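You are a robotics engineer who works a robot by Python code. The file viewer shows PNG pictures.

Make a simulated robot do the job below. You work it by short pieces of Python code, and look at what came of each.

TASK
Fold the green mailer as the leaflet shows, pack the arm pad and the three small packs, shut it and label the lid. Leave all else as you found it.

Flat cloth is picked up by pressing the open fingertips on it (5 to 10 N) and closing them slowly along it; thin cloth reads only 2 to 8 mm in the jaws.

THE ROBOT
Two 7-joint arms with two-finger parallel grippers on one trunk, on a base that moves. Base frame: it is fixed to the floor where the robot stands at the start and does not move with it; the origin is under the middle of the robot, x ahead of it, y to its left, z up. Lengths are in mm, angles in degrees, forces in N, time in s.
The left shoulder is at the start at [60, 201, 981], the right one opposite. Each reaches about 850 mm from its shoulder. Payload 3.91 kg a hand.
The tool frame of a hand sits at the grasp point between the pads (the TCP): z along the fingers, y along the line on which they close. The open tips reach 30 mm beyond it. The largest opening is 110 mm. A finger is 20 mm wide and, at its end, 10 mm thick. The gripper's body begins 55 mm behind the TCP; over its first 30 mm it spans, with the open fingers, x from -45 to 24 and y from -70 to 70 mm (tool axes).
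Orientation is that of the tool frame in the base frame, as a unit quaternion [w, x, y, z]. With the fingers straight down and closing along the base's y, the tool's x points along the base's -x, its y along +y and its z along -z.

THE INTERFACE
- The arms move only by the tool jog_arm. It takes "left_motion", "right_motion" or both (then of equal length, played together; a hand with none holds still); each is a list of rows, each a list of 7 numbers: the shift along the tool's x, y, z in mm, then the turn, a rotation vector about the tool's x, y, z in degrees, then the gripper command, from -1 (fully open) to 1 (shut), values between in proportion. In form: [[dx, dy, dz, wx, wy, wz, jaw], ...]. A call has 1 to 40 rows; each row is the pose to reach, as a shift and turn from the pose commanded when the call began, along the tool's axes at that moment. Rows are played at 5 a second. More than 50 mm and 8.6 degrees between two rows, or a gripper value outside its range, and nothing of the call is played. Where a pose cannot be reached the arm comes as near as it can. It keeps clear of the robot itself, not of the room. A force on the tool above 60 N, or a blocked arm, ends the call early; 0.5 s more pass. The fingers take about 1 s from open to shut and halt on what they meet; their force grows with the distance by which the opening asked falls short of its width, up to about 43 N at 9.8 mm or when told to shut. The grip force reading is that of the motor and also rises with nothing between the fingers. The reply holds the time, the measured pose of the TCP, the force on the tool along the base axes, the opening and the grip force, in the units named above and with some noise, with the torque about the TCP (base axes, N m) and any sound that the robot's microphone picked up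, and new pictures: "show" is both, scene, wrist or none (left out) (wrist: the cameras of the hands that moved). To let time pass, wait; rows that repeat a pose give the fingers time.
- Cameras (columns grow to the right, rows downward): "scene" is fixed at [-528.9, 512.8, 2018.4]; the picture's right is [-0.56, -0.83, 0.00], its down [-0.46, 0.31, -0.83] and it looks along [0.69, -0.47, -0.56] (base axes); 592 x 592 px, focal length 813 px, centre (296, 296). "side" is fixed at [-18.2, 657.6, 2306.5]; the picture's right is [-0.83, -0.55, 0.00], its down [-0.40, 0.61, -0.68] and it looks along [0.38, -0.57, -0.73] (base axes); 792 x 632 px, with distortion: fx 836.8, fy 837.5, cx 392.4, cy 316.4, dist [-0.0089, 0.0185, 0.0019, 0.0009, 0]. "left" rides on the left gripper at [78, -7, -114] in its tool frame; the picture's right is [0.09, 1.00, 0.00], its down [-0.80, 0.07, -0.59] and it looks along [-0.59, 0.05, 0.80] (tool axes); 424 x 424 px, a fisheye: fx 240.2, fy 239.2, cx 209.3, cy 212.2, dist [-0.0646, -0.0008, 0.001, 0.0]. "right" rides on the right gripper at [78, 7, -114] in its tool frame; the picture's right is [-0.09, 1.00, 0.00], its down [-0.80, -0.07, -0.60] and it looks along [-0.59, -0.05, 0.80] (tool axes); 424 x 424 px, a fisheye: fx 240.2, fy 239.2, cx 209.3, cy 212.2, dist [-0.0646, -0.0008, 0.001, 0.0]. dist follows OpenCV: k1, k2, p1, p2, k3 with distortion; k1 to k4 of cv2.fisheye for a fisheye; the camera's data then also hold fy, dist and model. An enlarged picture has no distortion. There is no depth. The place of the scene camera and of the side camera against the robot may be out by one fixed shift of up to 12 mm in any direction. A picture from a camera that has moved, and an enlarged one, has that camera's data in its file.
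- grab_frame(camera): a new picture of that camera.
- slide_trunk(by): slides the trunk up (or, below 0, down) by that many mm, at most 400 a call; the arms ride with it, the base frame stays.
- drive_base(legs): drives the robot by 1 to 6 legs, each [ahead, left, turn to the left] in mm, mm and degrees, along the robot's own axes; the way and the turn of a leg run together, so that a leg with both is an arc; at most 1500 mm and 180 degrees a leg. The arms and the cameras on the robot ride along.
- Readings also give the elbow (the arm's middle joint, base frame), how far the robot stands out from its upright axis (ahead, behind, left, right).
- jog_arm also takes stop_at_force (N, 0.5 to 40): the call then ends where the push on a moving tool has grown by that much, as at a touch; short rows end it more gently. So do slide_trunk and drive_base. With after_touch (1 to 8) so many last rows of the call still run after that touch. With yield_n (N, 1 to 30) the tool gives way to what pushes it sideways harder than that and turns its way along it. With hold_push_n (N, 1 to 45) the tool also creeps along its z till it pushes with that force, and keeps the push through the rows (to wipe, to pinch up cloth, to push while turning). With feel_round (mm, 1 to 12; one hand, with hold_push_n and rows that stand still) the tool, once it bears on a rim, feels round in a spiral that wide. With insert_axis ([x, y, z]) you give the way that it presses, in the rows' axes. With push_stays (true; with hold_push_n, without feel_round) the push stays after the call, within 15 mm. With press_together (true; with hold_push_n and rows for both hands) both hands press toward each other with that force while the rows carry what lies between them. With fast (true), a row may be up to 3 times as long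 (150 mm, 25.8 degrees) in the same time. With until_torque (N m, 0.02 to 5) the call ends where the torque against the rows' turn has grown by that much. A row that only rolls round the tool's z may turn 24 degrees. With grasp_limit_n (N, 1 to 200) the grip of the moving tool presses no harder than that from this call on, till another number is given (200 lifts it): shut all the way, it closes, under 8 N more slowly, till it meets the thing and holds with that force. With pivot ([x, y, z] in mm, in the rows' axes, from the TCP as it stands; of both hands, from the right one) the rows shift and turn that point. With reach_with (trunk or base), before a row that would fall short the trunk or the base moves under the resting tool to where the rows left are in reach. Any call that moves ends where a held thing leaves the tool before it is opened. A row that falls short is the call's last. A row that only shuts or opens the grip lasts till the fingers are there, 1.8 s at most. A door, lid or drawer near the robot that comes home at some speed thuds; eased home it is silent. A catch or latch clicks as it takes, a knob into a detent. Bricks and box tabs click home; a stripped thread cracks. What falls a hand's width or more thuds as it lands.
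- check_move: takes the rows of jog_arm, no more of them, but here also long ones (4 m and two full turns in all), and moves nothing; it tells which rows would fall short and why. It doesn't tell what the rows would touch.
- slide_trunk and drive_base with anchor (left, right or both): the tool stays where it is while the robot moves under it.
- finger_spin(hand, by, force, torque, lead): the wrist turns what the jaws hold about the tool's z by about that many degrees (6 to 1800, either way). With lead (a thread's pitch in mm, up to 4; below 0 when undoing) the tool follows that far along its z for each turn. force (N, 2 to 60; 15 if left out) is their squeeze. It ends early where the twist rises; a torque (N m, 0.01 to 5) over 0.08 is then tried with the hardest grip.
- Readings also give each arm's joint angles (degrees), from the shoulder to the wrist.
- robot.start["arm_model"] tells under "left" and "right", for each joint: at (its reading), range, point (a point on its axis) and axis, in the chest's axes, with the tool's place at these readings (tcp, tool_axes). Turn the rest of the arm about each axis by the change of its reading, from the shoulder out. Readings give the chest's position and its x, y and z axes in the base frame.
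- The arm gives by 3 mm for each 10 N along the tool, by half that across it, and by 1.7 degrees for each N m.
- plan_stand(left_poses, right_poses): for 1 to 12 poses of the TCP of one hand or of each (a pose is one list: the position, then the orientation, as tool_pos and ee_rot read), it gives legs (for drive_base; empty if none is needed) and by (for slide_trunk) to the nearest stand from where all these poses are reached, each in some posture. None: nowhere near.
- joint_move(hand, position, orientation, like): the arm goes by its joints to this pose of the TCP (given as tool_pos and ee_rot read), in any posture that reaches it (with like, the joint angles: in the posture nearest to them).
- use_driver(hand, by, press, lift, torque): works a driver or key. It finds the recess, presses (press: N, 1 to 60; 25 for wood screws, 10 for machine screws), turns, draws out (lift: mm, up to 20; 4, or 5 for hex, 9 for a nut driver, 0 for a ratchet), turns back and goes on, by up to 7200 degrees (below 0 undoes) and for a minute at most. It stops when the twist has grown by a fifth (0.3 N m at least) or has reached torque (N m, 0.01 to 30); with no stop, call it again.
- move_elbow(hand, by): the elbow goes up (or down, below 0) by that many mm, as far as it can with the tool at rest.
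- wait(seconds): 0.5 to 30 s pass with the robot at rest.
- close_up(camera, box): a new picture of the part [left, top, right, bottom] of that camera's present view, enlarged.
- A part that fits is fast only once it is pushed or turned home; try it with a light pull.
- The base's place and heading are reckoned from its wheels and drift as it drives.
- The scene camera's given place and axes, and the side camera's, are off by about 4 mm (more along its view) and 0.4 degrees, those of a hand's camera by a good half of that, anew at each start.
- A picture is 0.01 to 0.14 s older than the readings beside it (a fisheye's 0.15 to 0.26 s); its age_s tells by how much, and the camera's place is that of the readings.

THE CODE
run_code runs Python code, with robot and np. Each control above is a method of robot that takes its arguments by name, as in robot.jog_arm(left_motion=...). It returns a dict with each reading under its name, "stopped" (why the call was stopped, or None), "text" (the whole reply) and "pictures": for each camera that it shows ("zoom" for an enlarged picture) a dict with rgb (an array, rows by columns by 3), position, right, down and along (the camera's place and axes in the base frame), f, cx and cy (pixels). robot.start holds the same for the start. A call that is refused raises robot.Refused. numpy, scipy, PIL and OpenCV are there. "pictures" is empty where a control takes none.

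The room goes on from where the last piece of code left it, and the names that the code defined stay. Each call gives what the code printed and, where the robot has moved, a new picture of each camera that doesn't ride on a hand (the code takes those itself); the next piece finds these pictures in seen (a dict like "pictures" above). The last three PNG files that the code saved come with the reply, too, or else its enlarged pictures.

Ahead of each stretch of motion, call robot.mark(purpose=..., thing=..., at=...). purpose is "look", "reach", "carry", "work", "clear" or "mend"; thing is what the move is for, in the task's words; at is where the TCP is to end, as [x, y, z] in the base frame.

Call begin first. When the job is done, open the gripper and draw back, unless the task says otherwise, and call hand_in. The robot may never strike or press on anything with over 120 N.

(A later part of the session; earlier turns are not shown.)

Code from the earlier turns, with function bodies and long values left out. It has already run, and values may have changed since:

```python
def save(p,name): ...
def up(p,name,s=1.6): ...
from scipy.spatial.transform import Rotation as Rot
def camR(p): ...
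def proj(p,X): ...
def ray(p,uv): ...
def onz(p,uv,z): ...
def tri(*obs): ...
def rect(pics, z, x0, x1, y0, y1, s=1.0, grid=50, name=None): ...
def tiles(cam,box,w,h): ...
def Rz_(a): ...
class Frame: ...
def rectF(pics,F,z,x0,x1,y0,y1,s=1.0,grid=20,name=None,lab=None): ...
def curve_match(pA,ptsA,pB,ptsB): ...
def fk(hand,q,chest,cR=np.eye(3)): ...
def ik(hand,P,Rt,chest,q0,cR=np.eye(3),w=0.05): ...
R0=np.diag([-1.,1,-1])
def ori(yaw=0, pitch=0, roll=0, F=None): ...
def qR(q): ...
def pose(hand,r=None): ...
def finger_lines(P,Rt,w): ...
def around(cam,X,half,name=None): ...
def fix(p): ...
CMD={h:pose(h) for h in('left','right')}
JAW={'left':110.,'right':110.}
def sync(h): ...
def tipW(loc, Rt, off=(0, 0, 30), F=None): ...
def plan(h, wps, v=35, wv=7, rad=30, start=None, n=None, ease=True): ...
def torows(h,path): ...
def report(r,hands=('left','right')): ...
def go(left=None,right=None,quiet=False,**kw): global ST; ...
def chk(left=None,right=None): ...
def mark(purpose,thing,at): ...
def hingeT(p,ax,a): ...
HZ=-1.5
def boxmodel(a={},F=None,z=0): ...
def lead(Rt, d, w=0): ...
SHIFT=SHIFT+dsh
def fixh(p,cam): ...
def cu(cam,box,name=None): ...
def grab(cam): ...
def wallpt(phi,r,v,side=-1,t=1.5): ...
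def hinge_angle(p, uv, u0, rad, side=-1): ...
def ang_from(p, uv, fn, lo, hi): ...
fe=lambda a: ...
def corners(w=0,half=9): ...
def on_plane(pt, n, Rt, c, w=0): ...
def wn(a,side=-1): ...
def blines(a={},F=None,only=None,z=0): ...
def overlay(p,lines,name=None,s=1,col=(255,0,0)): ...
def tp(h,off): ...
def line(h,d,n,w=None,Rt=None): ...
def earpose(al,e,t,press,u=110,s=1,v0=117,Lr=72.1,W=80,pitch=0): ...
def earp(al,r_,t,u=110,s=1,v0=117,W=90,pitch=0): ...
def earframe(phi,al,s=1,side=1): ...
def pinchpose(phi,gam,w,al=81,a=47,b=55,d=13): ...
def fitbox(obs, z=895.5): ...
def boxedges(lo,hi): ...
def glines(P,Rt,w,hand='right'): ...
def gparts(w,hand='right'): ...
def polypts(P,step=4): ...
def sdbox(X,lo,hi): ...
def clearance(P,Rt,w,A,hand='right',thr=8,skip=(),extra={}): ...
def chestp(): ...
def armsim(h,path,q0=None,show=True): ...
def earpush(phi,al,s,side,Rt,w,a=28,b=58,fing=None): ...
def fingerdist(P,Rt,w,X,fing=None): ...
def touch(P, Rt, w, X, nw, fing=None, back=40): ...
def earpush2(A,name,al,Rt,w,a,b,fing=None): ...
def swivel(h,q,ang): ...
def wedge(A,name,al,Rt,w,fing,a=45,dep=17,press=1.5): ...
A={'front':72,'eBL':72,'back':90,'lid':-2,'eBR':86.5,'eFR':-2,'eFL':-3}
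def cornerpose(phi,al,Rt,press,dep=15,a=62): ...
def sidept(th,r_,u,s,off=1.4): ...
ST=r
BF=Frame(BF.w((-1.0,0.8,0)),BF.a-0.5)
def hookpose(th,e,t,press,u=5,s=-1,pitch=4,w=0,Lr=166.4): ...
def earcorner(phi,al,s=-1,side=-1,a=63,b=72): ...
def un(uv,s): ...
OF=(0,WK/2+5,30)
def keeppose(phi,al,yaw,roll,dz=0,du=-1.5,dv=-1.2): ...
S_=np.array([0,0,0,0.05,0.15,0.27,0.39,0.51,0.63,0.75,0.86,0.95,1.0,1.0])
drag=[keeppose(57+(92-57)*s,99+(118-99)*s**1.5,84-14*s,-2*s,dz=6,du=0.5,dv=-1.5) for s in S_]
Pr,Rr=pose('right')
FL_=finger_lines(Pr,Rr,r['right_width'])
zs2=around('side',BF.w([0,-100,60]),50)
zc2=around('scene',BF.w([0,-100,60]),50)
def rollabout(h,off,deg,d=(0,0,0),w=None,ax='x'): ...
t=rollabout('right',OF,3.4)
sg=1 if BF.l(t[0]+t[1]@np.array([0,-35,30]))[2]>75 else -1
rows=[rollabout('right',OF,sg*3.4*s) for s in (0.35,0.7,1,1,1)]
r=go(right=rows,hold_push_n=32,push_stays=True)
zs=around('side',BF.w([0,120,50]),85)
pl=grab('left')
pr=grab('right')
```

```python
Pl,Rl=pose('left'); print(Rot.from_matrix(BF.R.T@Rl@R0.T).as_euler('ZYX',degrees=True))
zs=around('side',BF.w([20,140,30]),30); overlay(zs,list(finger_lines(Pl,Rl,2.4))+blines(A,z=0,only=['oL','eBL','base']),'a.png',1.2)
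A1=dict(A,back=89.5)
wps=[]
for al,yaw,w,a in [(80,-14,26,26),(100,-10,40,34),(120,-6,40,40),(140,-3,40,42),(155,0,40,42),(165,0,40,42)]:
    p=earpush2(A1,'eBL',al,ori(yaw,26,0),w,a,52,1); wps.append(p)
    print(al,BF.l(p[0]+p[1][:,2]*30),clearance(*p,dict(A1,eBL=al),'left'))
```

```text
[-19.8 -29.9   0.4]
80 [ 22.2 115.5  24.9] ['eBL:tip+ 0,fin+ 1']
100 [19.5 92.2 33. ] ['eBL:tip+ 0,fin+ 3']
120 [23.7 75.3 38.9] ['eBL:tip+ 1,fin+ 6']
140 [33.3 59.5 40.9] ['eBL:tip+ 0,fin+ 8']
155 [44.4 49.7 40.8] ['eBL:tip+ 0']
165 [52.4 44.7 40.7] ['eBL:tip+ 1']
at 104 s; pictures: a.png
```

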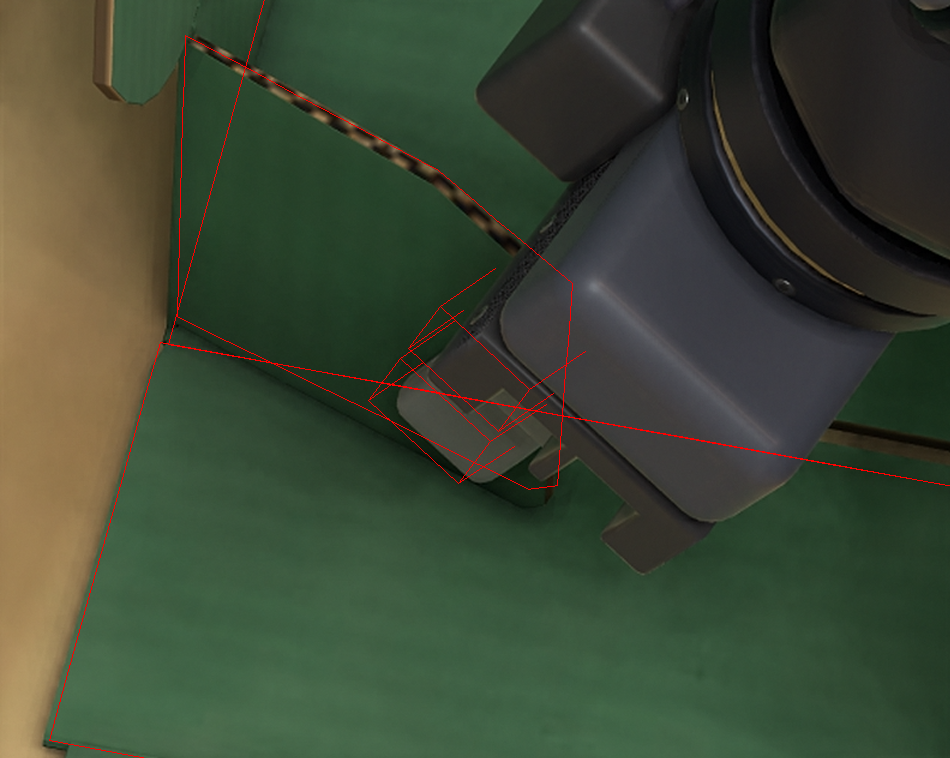

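```python
BF=Frame(BF.w([2.0,-0.7,0]),BF.a-0.45)
A1=dict(A,back=89.5,front=93)
Pc,Rc_=CMD['left']; Pl,Rl=pose('left')
print('now',tp('left',(0,0,30)))
w0=(Pl+np.array([0,0,-1.]),Rc_,14)
wps=[]
for al,yaw,pit,w,a in [(82,-16,29,26,21),(100,-11,28,38,30),(120,-6,27,40,38),(140,-3,26,40,42),(155,0,26,40,42),(165,0,26,40,42)]:
    wps.append(earpush2(A1,'eBL',al,ori(yaw,pit,0),w,a,52,1))
pBL=[w0,(w0[0],w0[1],20)]+wps+[wps[-1]]*6
for p in pBL[:8]: print(BF.l(p[0]+p[1][:,2]*30),p[2])
chk(left=pBL)
# FL ear
fl=[]
for al,pit in [(-3,0),(15,0),(35,0),(55,0),(75,0),(95,0),(115,0),(133,0),(148,0),(158,0),(164,0)]:
    p=earpush2(A1,'eFL',al,ori(0,pit,0),0,58,50,None); fl.append(p)
    print(al,BF.l(p[0]+p[1][:,2]*30),clearance(*p,dict(A1,eFL=al,eBL=95),'left'))
```

```text
now [ 23.2 135.4  19.8]
[ 22.9 135.4  18.6] 14
[ 22.9 135.4  18.6] 20
[ 21.1 114.3  19.9] 26
[19.2 93.5 29. ] 38
[23.7 75.4 36.9] 40
[33.3 59.5 40.9] 40
[44.4 49.7 40.8] 40
[52.4 44.7 40.7] 40
14 rows: every row is in reach
-3 [-87.7 166.3  57.2] ['eFL:tip+ 0,tip- 1,fin- 4']
15 [-73.2 168.8  56.4] ['eFL:tip- 0,tip+ 2,fin- 3']
35 [-57.1 166.7  55.6] ['eFL:tip- 0,fin- 4,tip+ 6']
55 [-41.1 158.2  54.7] ['eFL:tip- 0,fin- 4']
75 [-28.5 142.9  54.1] ['eFL:tip- 0,fin- 3']
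95 [-22.5 124.9  53.8] ['eFL:tip- 0,fin- 2']
115 [-21.7 109.5  53.7] ['eFL:tip- 0,fin- 3']
133 [-25.8  94.7  53.9] ['eFL:tip- 0,fin- 3,tip+ 7']
148 [-33.4  83.   54.3] ['eFL:tip- 0,fin- 4,tip+ 5']
158 [-40.7  76.2  54.7] ['eFL:tip- 0,tip+ 3,fin- 4']
164 [-45.8  72.9  55. ] ['eFL:tip- 0,tip+ 2,fin- 4']
at 104 s; pictures: scene, side
```

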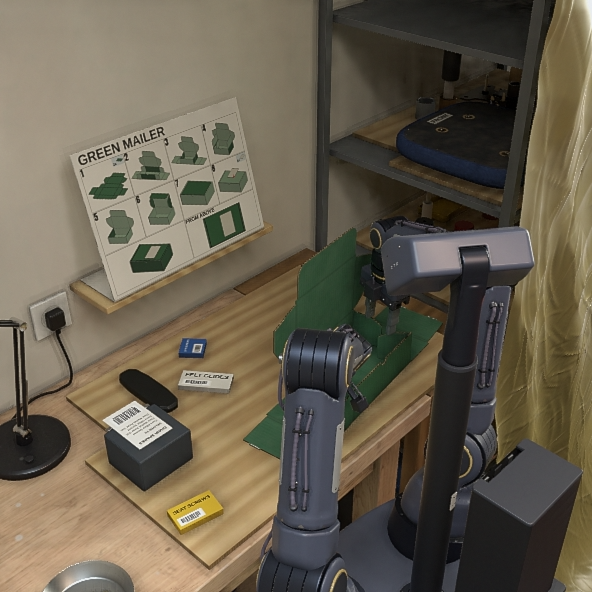

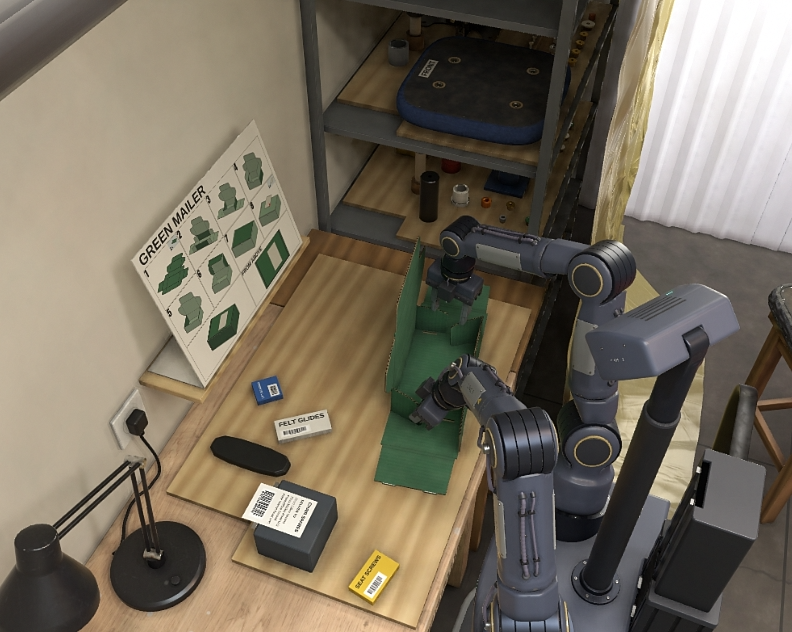

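```python
mark('work','green mailer: back-left ear',pBL[-1][0])
r=go(left=pBL[:-2],show='wrist'); report(r,('right',))
print(tp('right',OF),tp('right',(0,-35,30)),BF.R.T@np.array(r['right_torque']))
pl=fixh(fix(r['pictures']['left']),'left'); A.update(back=89.5,eBL=165)
overlay(pl,blines(A,z=HZ,only=['base','back','eBL','front','lid']),'b.png',2.2)
zs=around('side',BF.w([0,0,50]),80); overlay(zs,blines(A,z=HZ),'a.png',1.3)
```

```text
t 107.5 stopped: None
  left tip [53.7 46.3 38.8] err [ 1.1  1.6 -2. ] 0.5 deg F [ 0.8 -0.2  0.1] w 40.3 gf 0.5 elb [-167.   324.1  328.8]
  > left joints allow a turn about the tool's z of: [260.0, -130.0]
  > stops so far: 1
t 107.5 stopped: None
  right tip [  -0.8 -107.8   73.9] err [ 0.1 -0.1  0.1] 0.1 deg F [-1.1 -0.  33.2] w 59.8 gf 0.1 elb [-278.5   39.2  402.3]
  > left joints allow a turn about the tool's z of: [260.0, -130.0]
  > stops so far: 1
[-33.7 -96.3  71.3] [  32.2 -119.3   76.5] [0.1 1.  0.1]
at 107 s; pictures: scene, side, b.png, a.png
```

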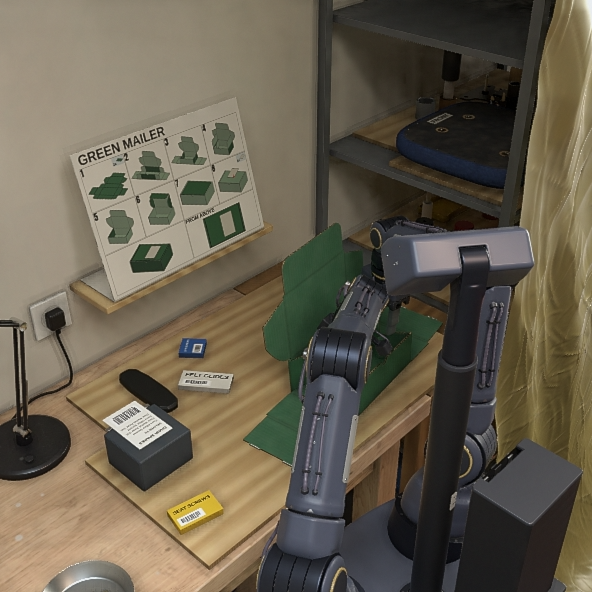

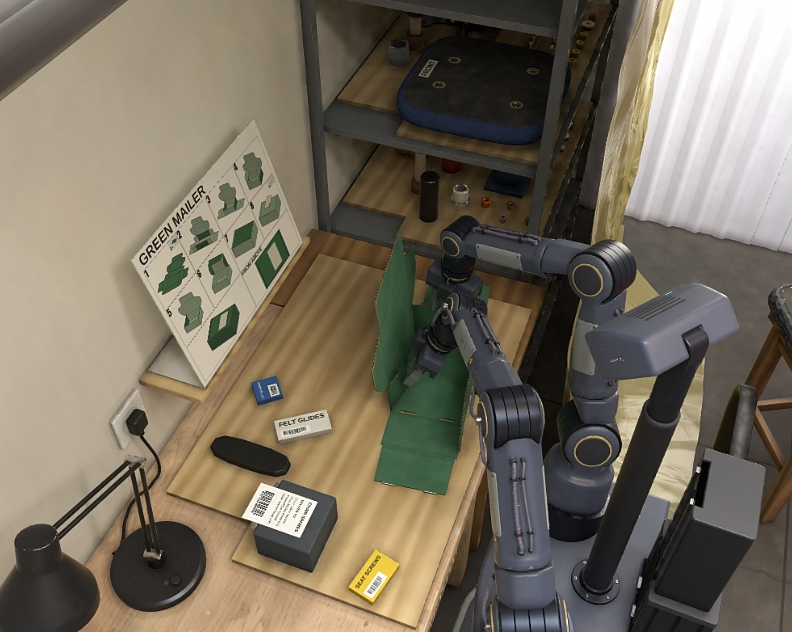

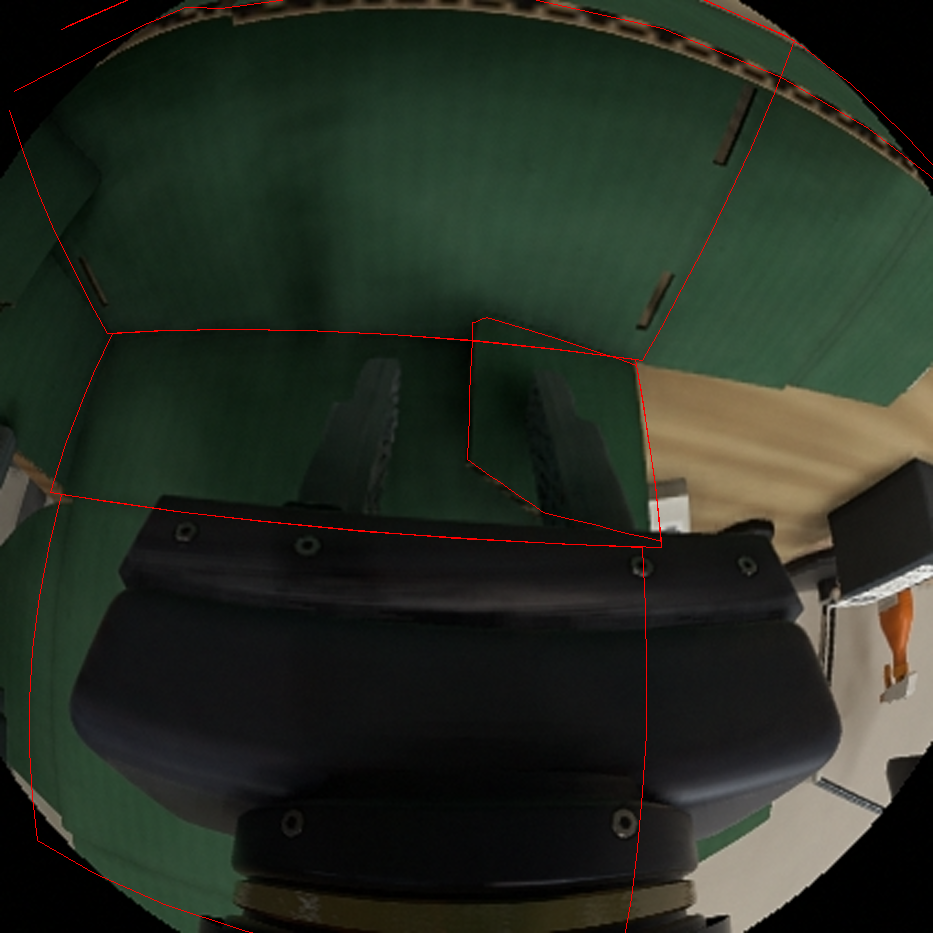

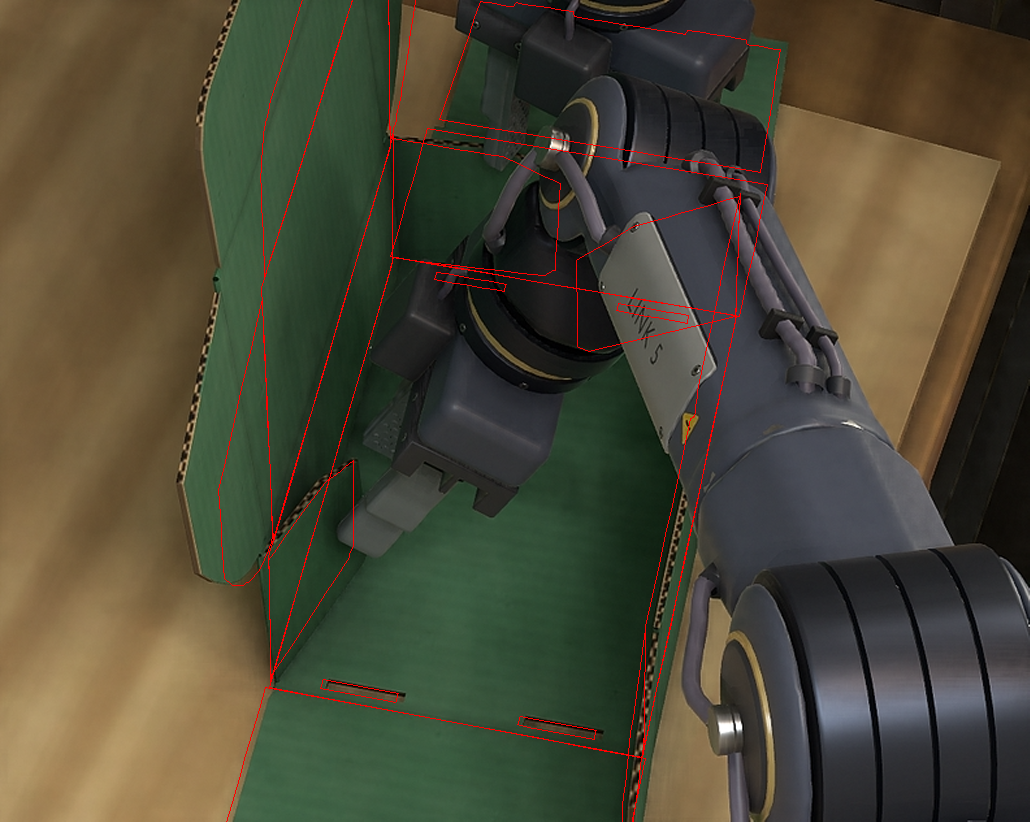

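```python
sync('left')
P0_,R0l=CMD['left']
more=[(P0_+BF.R@np.array([4.,0,0]),R0l,40)]*5
def T(loc,Rt,w,rad=30): return (tipW(loc,Rt),Rt,w,rad)
tr=plan('left',[T((24,72,58),ori(0,22,0),40),T((8,100,98),ori(0,15,0),30),T((-60,152,106),ori(0,4,0),0),T((-99,167,96),ori(0,0,0),0,14),T((-97,167,58),ori(0,0,0),0,8)],v=34,start=more[-1])
flp=fl[1:]
path=more+tr+[fl[0]]+flp+[flp[-1]]*2
for p in tr: print(BF.l(p[0]+p[1][:,2]*30),round(p[2]),clearance(*p,dict(A,eBL=95,back=88),'left'))
chk(left=path)
```

```text
[45.8 55.4 45.6] 40 []
[25.  73.8 62.3] 39 ['eBL:tip+ 6']
[12.6 91.3 84.7] 33 []
[ -6.1 110.4  98.5] 24 []
[-32.  130.6 102.6] 12 []
[-57.8 148.5 104. ] 1 []
[-89.  163.2  98.3] 0 []
[-97.8 167.   74.1] 0 []
[-97. 167.  58.] 0 []
27 rows: every row is in reach
at 107 s; pictures: scene, side
```

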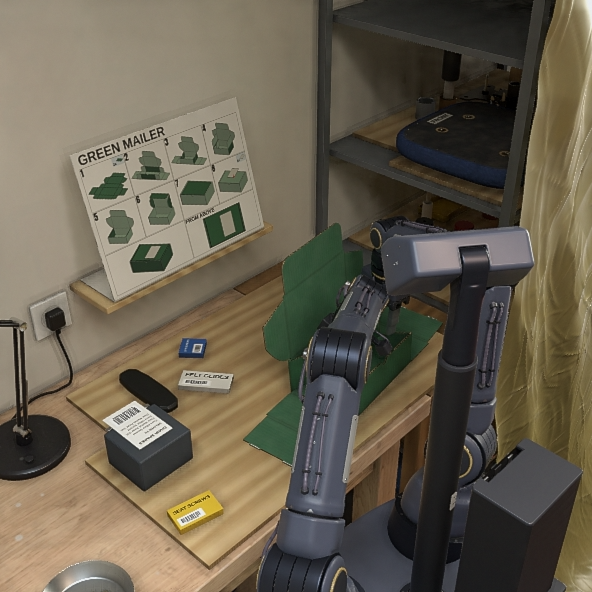

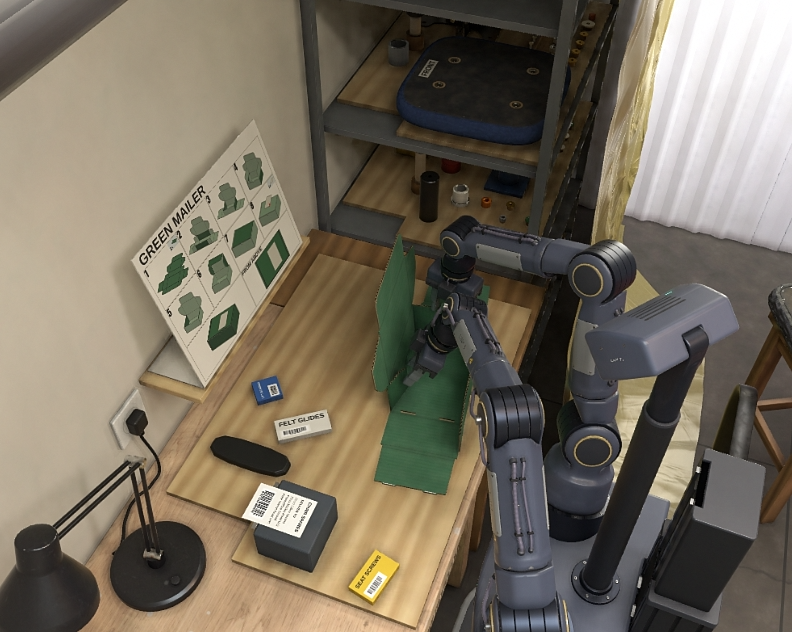

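```python
zs=around('side',BF.w([-60,140,50]),45); overlay(zs,blines(dict(A,front=90,eFL=0),z=HZ,only=['front','eFL','base','oL','slotL-1']),'a.png',1.2)
zc=around('scene',BF.w([-70,80,50]),60); overlay(zc,blines(dict(A,front=90,eFL=0),z=HZ,only=['front','eFL','base','oL','slotL-1']),'b.png',1.5)
```

```text
at 107 s; pictures: a.png, b.png
```

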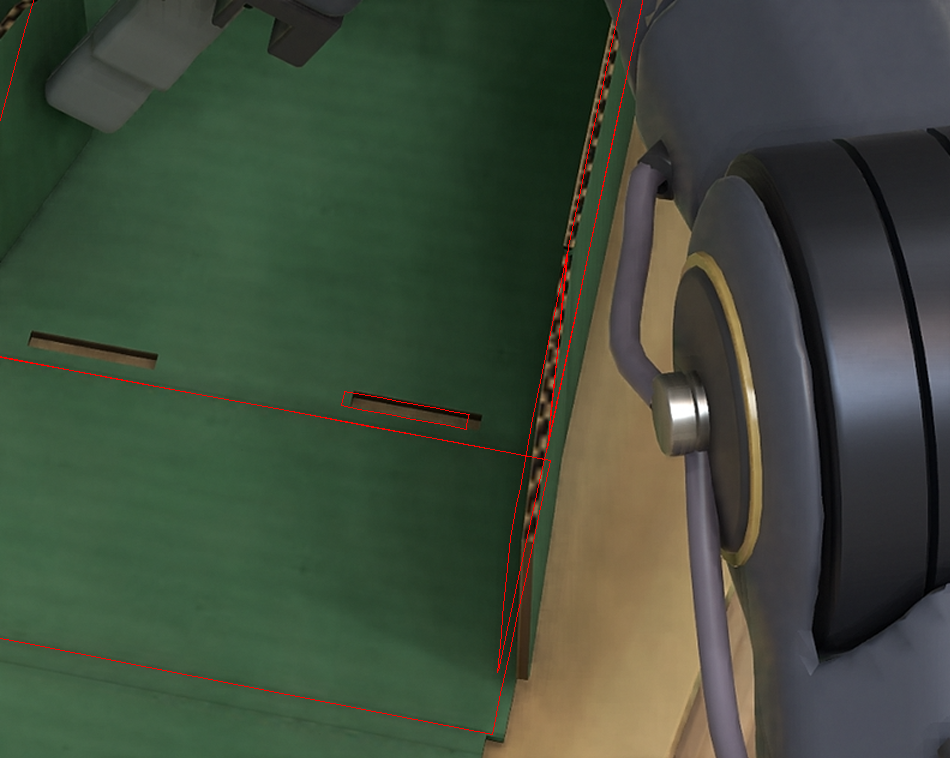

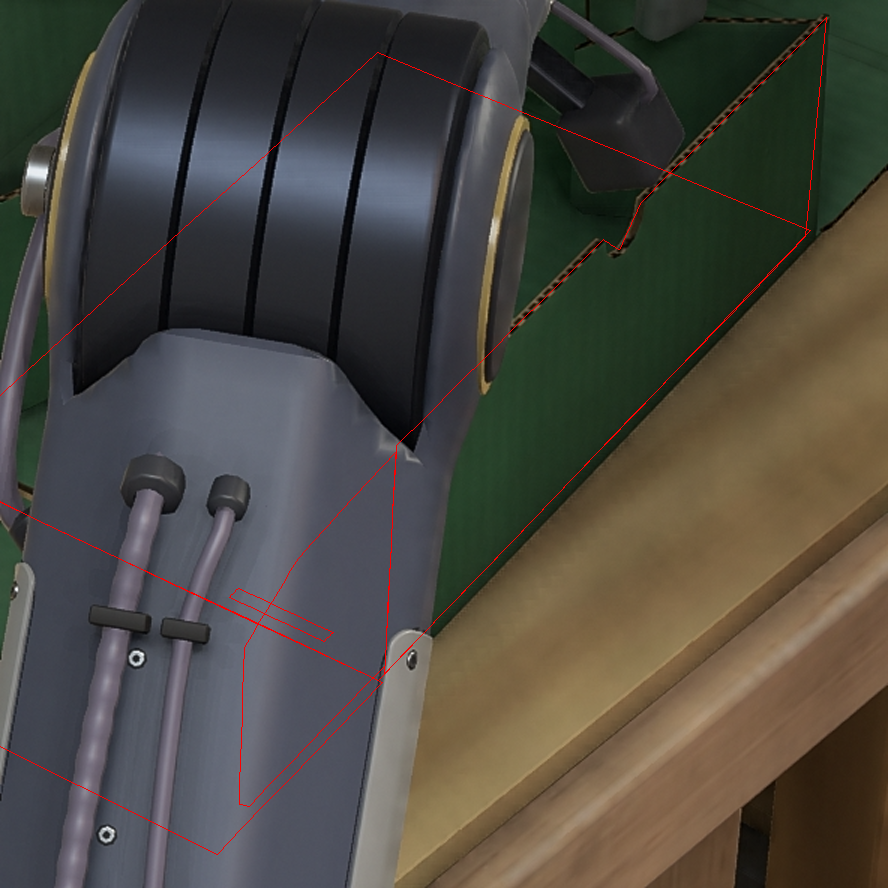

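```python
mark('work','green mailer: left ears',path[-1][0])
r=go(left=path,show='wrist'); report(r,('right',))
print(tp('right',OF),tp('right',(0,-35,30)),BF.R.T@np.array(r['right_torque']))
pl=fixh(fix(r['pictures']['left']),'left'); A.update(back=85.5,eBL=92,eFL=164,lid=-3,front=92.5)
overlay(pl,blines(A,z=HZ,only=['base','back','eBL','front','eFL']),'b.png',2.2)
zs=around('side',BF.w([0,60,50]),70); overlay(zs,blines(A,z=HZ),'a.png',1.3)
pr=grab('right'); overlay(pr,blines(A,z=HZ,only=['eFR','eBR','front','back','oR','iR','flR']),'c.png',2.2)
```

```text
t 113.1 stopped: None
  left tip [-39.5  76.9  59.1] err [6.2 3.7 4.1] 0.7 deg F [ 6.  12.4  5.5] w 0.0 gf 32.8 elb [-146.6  362.6  352.5]
  > left joints allow a turn about the tool's z of: [270.0, -130.0]
  > stops so far: 1
t 113.1 stopped: None
  right tip [  -2.8 -111.9   70.1] err [-1.7 -3.8 -3.7] 0.9 deg F [ -1.9 -11.5  30.6] w 59.7 gf 0.0 elb [-276.    36.6  403. ]
  > left joints allow a turn about the tool's z of: [270.0, -130.0]
  > stops so far: 1
[ -35.8 -100.8   67.6] [  30.3 -123.1   72.6] [-0.2  1.2  0.5]
at 113 s; pictures: scene, side, b.png, a.png, c.png
```

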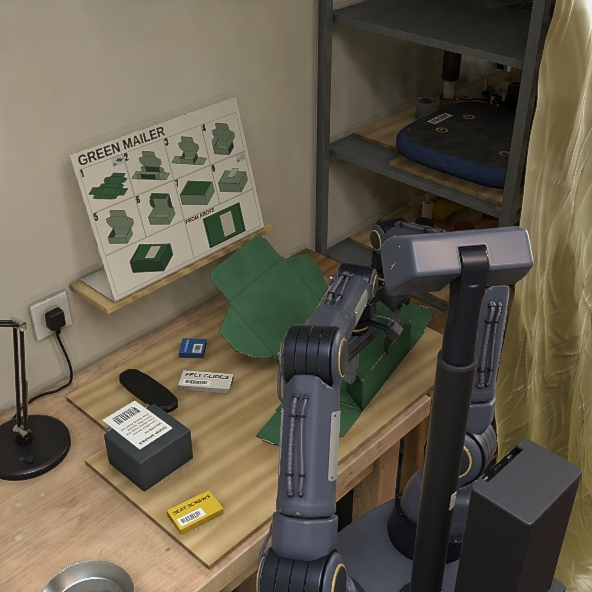

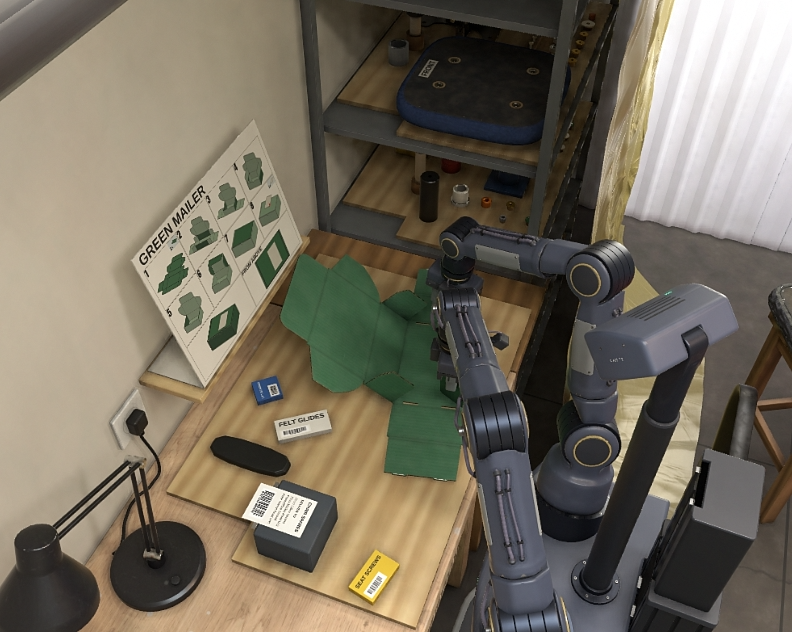

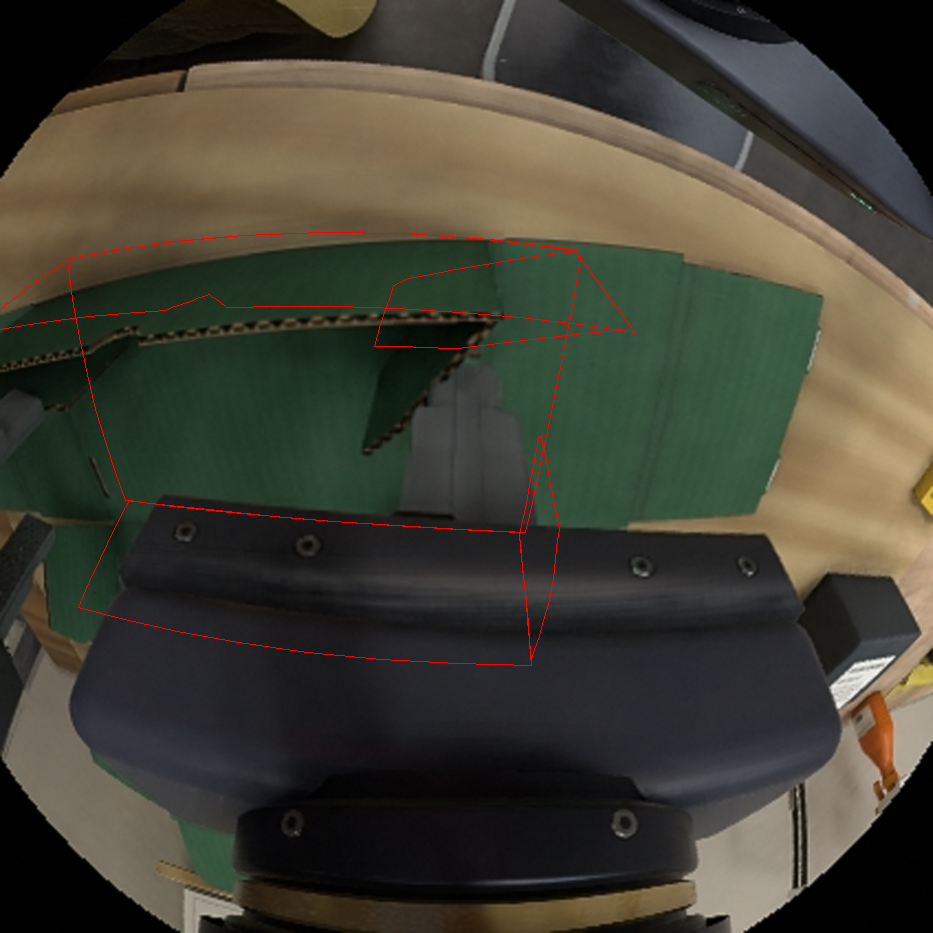

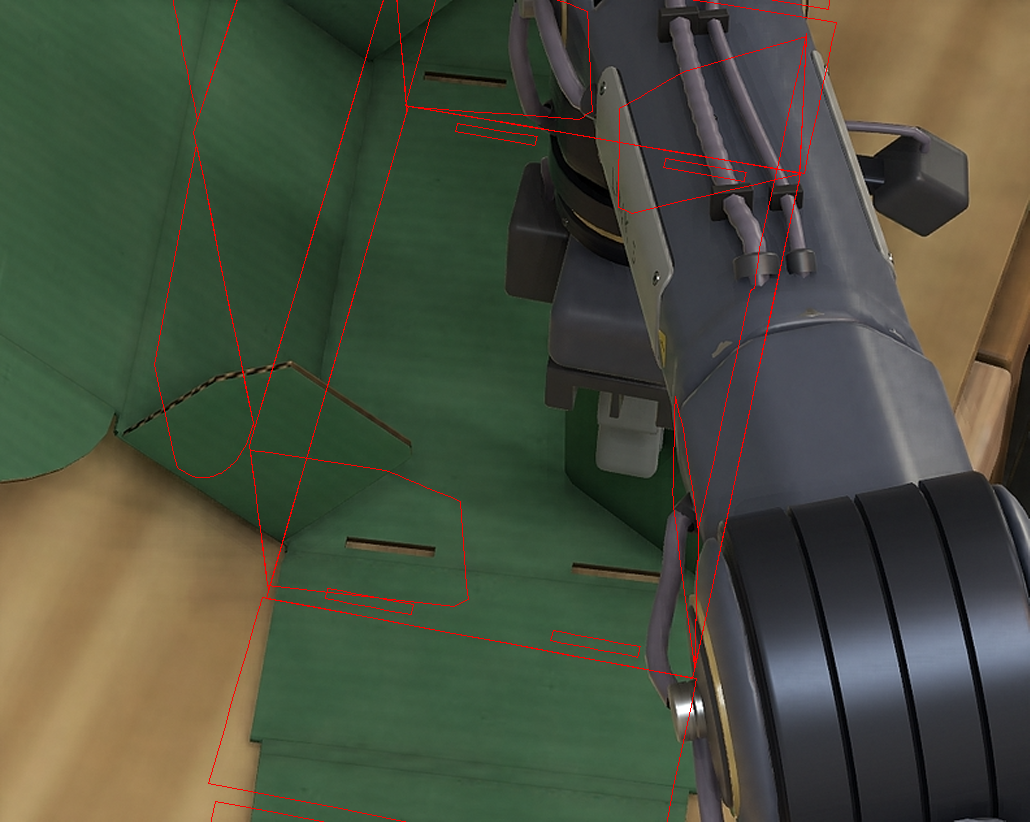

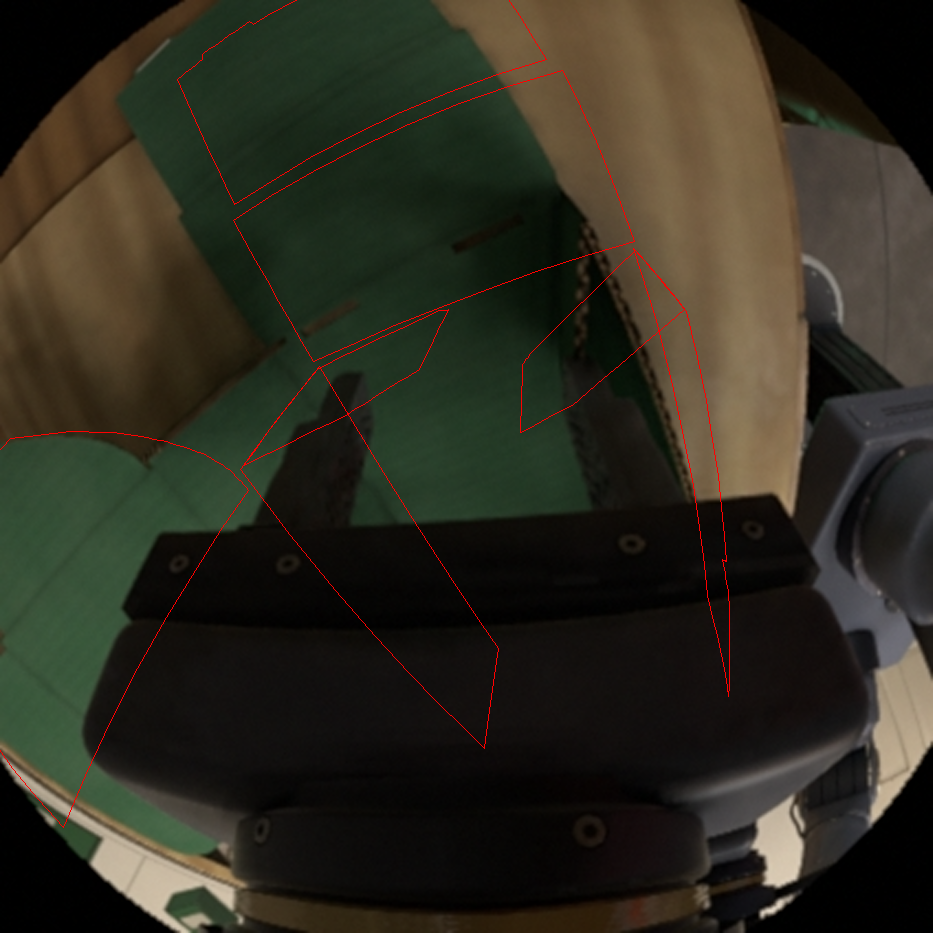

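```python
zs=around('side',BF.w([40,40,40]),130,'a.png'); zc=around('scene',BF.w([0,-40,40]),110,'b.png')
z3=around('scene',BF.w([-50,-110,60]),45,'c.png')
print(ST['text'])
```

```text
time: 113.1
left_tool_pos: [465.2, -294.6, 984.6]
left_ee_rot: [0.001, -0.176, 0.984, 0.006]
left_force: [1.3, 13.7, 5.5]
left_mean force: [-0.23, 14.93, 6.76]
left_torque: [0.26, 0.04, -0.07]
left_width: 0.0
left_finger_force: 32.8
left_joint angles: [-61.1, 54.8, -4.1, 63.0, -7.7, 80.1, 70.2]
left_elbow: [265.2, -63.8, 1248.0]
right_tool_pos: [563.3, -457.9, 995.5]
right_ee_rot: [-0.019, 0.717, -0.696, 0.032]
right_force: [2.2, -11.4, 30.6]
right_mean force: [1.84, -12.67, 29.96]
right_still pressing with: 32
right_torque: [-0.57, 1.03, 0.45]
right_width: 59.7
right_finger_force: 0.0
right_joint angles: [-16.8, 10.3, -39.9, 93.2, -13.0, 67.2, -99.7]
right_elbow: [257.6, -414.5, 1298.5]
left joints allow a turn about the tool's z of: [270.0, -130.0]
trunk travel left (down, up): [-425.0, 165.0]
robot x, y, heading: [84.4, -138.7, 10.8]
stands out: [467.0, 287.0, 296.0, 500.0]
chest position: [83.8, -140.5, 980.2]
chest axes: [[0.982, 0.189, -0.0003], [-0.189, 0.982, -0.0001], [0.0002, 0.0002, 1.0]]
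stops so far: 1
at 113 s; pictures: a.png, b.png, c.png
```

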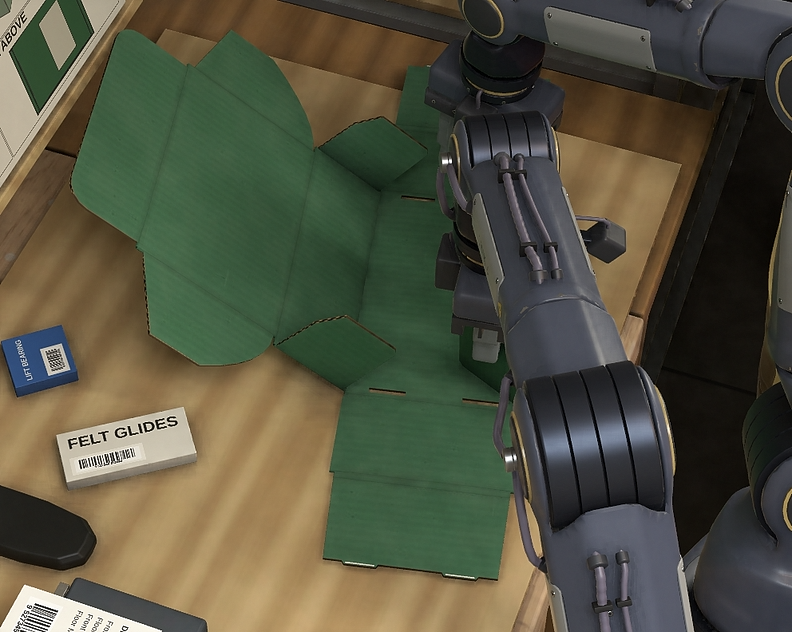

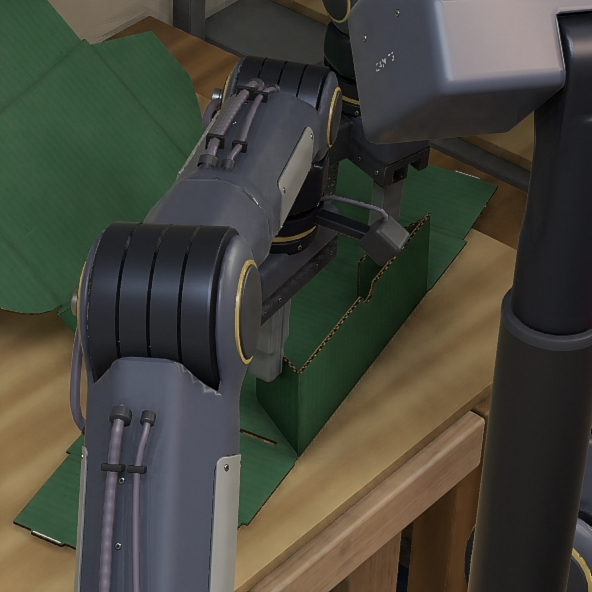

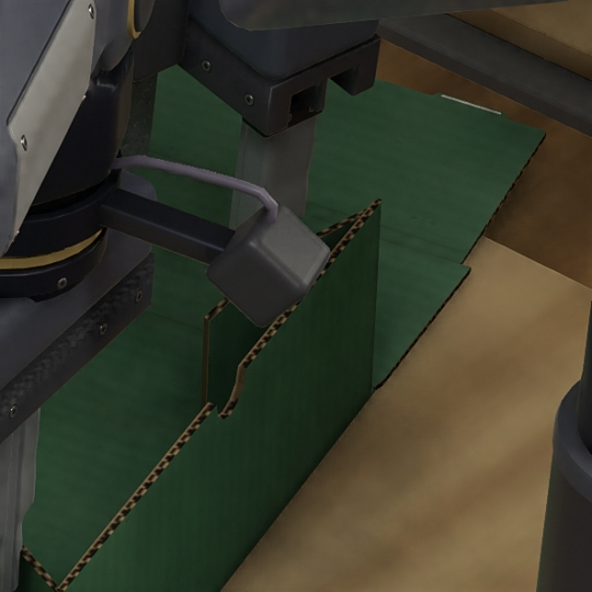

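```python
SHIFT=SHIFT-np.array([2.3,1.4,0])
zs=around('side',BF.w([40,40,40]),130); zc=around('scene',BF.w([0,-40,40]),110)
BFold=BF
BF=fitbox([(zs,(323,558),1,(70.5,286.7,0)),(zs,(498,579),1,(-70.5,286.7,0)),(zs,(330,471),1,(77.7,201,0)),(zs,(387,390),1,(40.5,113.5,-0.5)),(zs,(418,198),1,(40.5,-113.5,-0.5)),(zc,(14,523),1,(70.5,286.7,0)),(zc,(497,186),1,(-70.5,-286.7,0))])
A.update(back=42,lid=-4,eBL=100,eBR=88,front=97,eFL=132,eFR=160)
overlay(zs,blines(A,z=HZ),'a.png',1.4); overlay(zc,blines(A,z=HZ),'b.png',1.6)
pl=grab('left'); overlay(pl,blines(A,z=HZ,only=['base','front','eFL','eFR','oL','iL']),'c.png',2.2)
print('L tip',tp('left',(0,0,30)),'R front',tp('right',OF),'R rear',tp('right',(0,-35,30)))
```

```text
fit [548.86, -374.59, 25.56] res [ 0.6 -0.3  0.4 -0.5 -0.1 -1.5  0.   1.2 -1.1  0.7  0.1 -1.1 -0.4  2.7] shift [ 10.9 -27.6   0. ]
L tip [-40.8 108.6  59.1] R front [-53.1 -68.7  67.6] R rear [ 10.8 -96.9  72.6]
at 113 s; pictures: a.png, b.png, c.png
```

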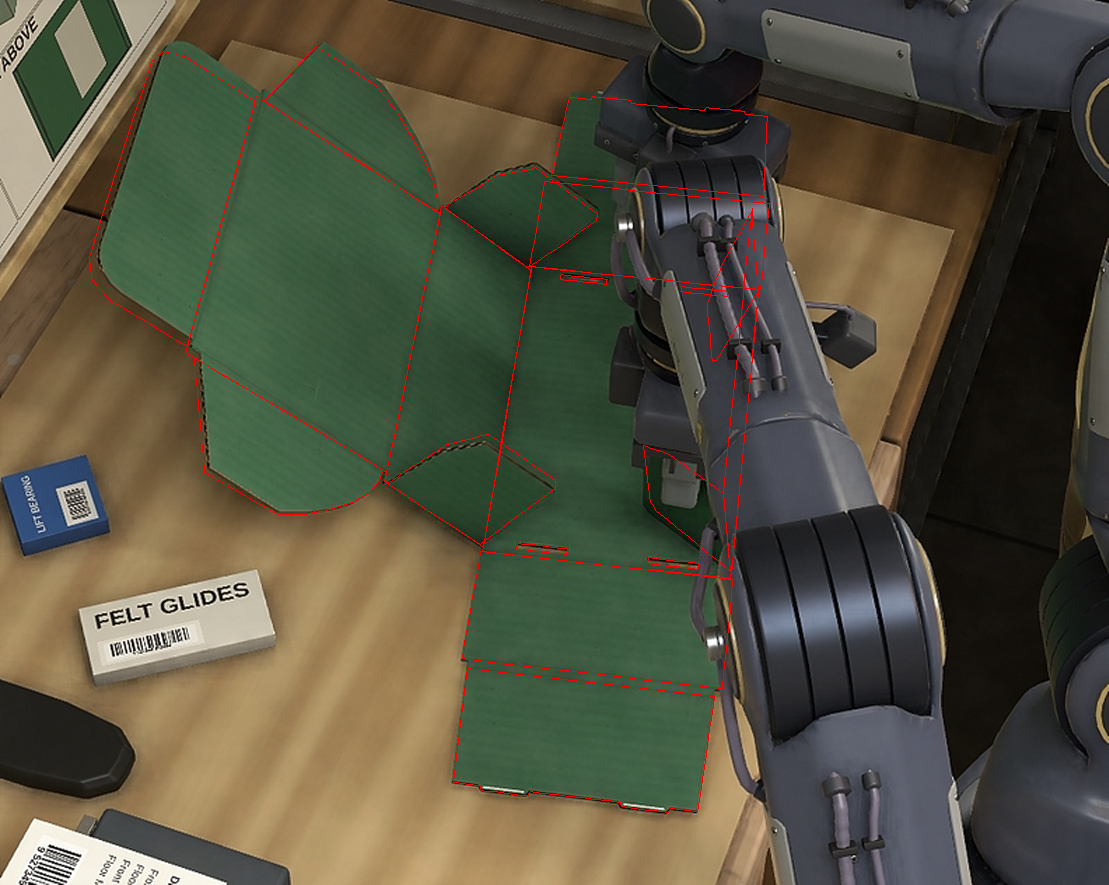

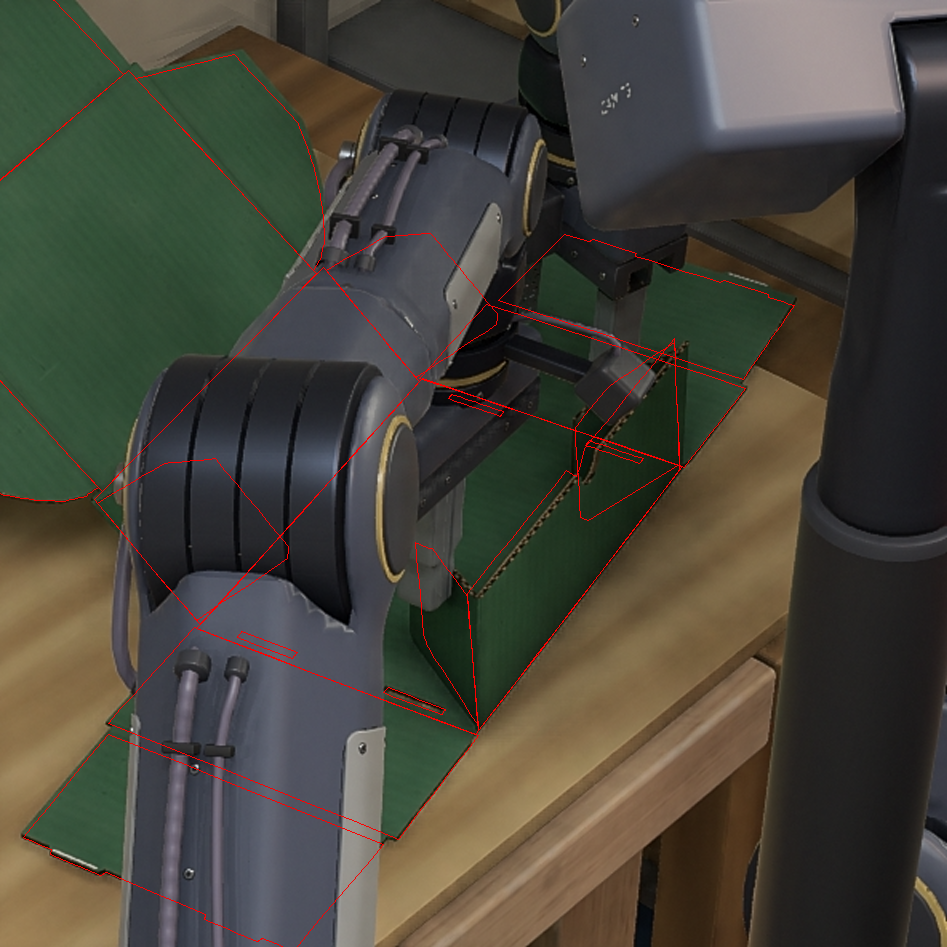

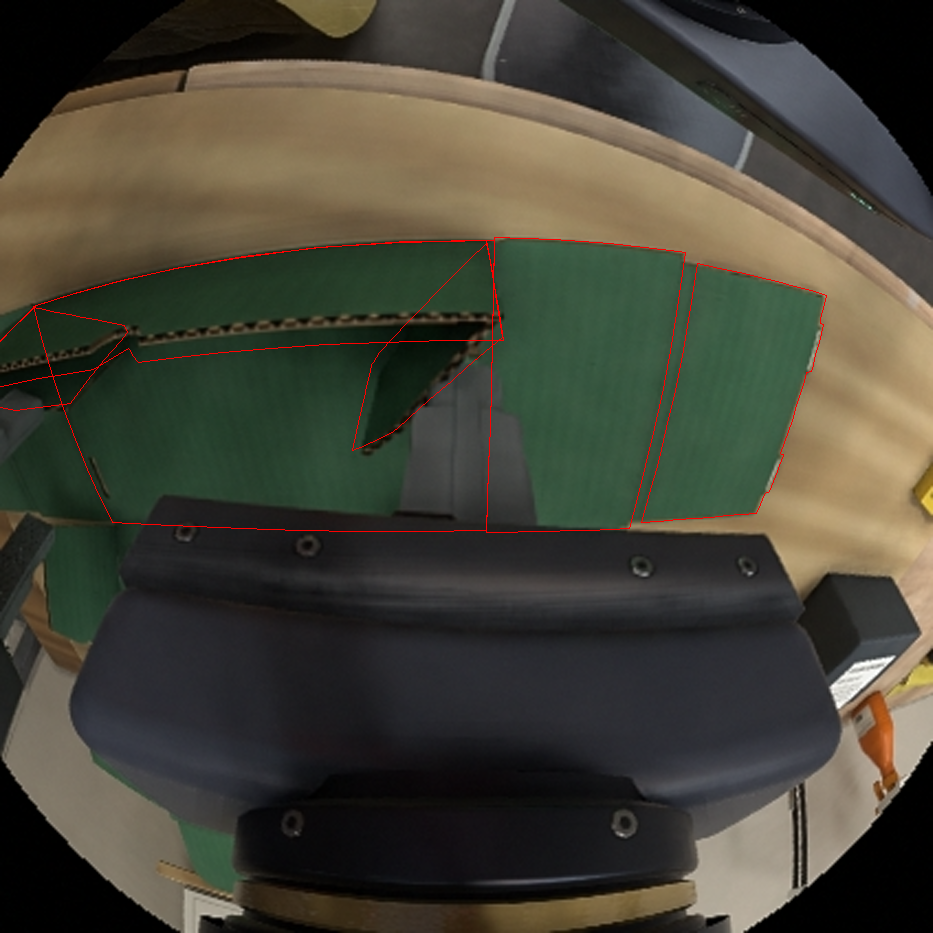

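```python
A.update(front=92.5,eFL=128,eFR=158,eBL=97,back=42,lid=-3)
sync('right')
rows=line('right',(-3,0,0),2); rows+= [rows[-1]]*2
mark('mend','green mailer: free the front-left ear',rows[-1][0])
r=go(right=rows,hold_push_n=12,push_stays=True); report(r,('left',))
print('R front',tp('right',OF),BF.R.T@np.array(r['right_torque']))
pl=grab('left'); overlay(pl,blines(dict(A,front=90),z=HZ,only=['base','front','eFL','eFR','oL','iL']),'c.png',2.2)
pr=grab('right'); overlay(pr,blines(dict(A,front=90),z=HZ,only=['base','front','eFR','oR','iR','eBR']),'b.png',2.2)
```

```text
t 114.1 stopped: None
  right tip [-21.1 -80.1  70.7] err [0. 0. 0.] 0.0 deg F [ 0.7 -6.7 10.9] w 59.7 gf 0.0 elb [-286.1   93.3  403.4]
  > right joints allow a turn about the tool's z of: [300.0, -70.0]
  > stops so far: 1
t 114.1 stopped: None
  left tip [-45.8 103.   57.5] err [ 1.6 -2.1  2.5] 0.0 deg F [0.3 1.8 0.7] w 0.0 gf 32.8 elb [-122.4  404.6  351. ]
  > right joints allow a turn about the tool's z of: [300.0, -70.0]
  > stops so far: 1
R front [-53.  -66.   67.7] [-0.1  0.5  0.3]
at 114 s; pictures: scene, side, c.png, b.png
```

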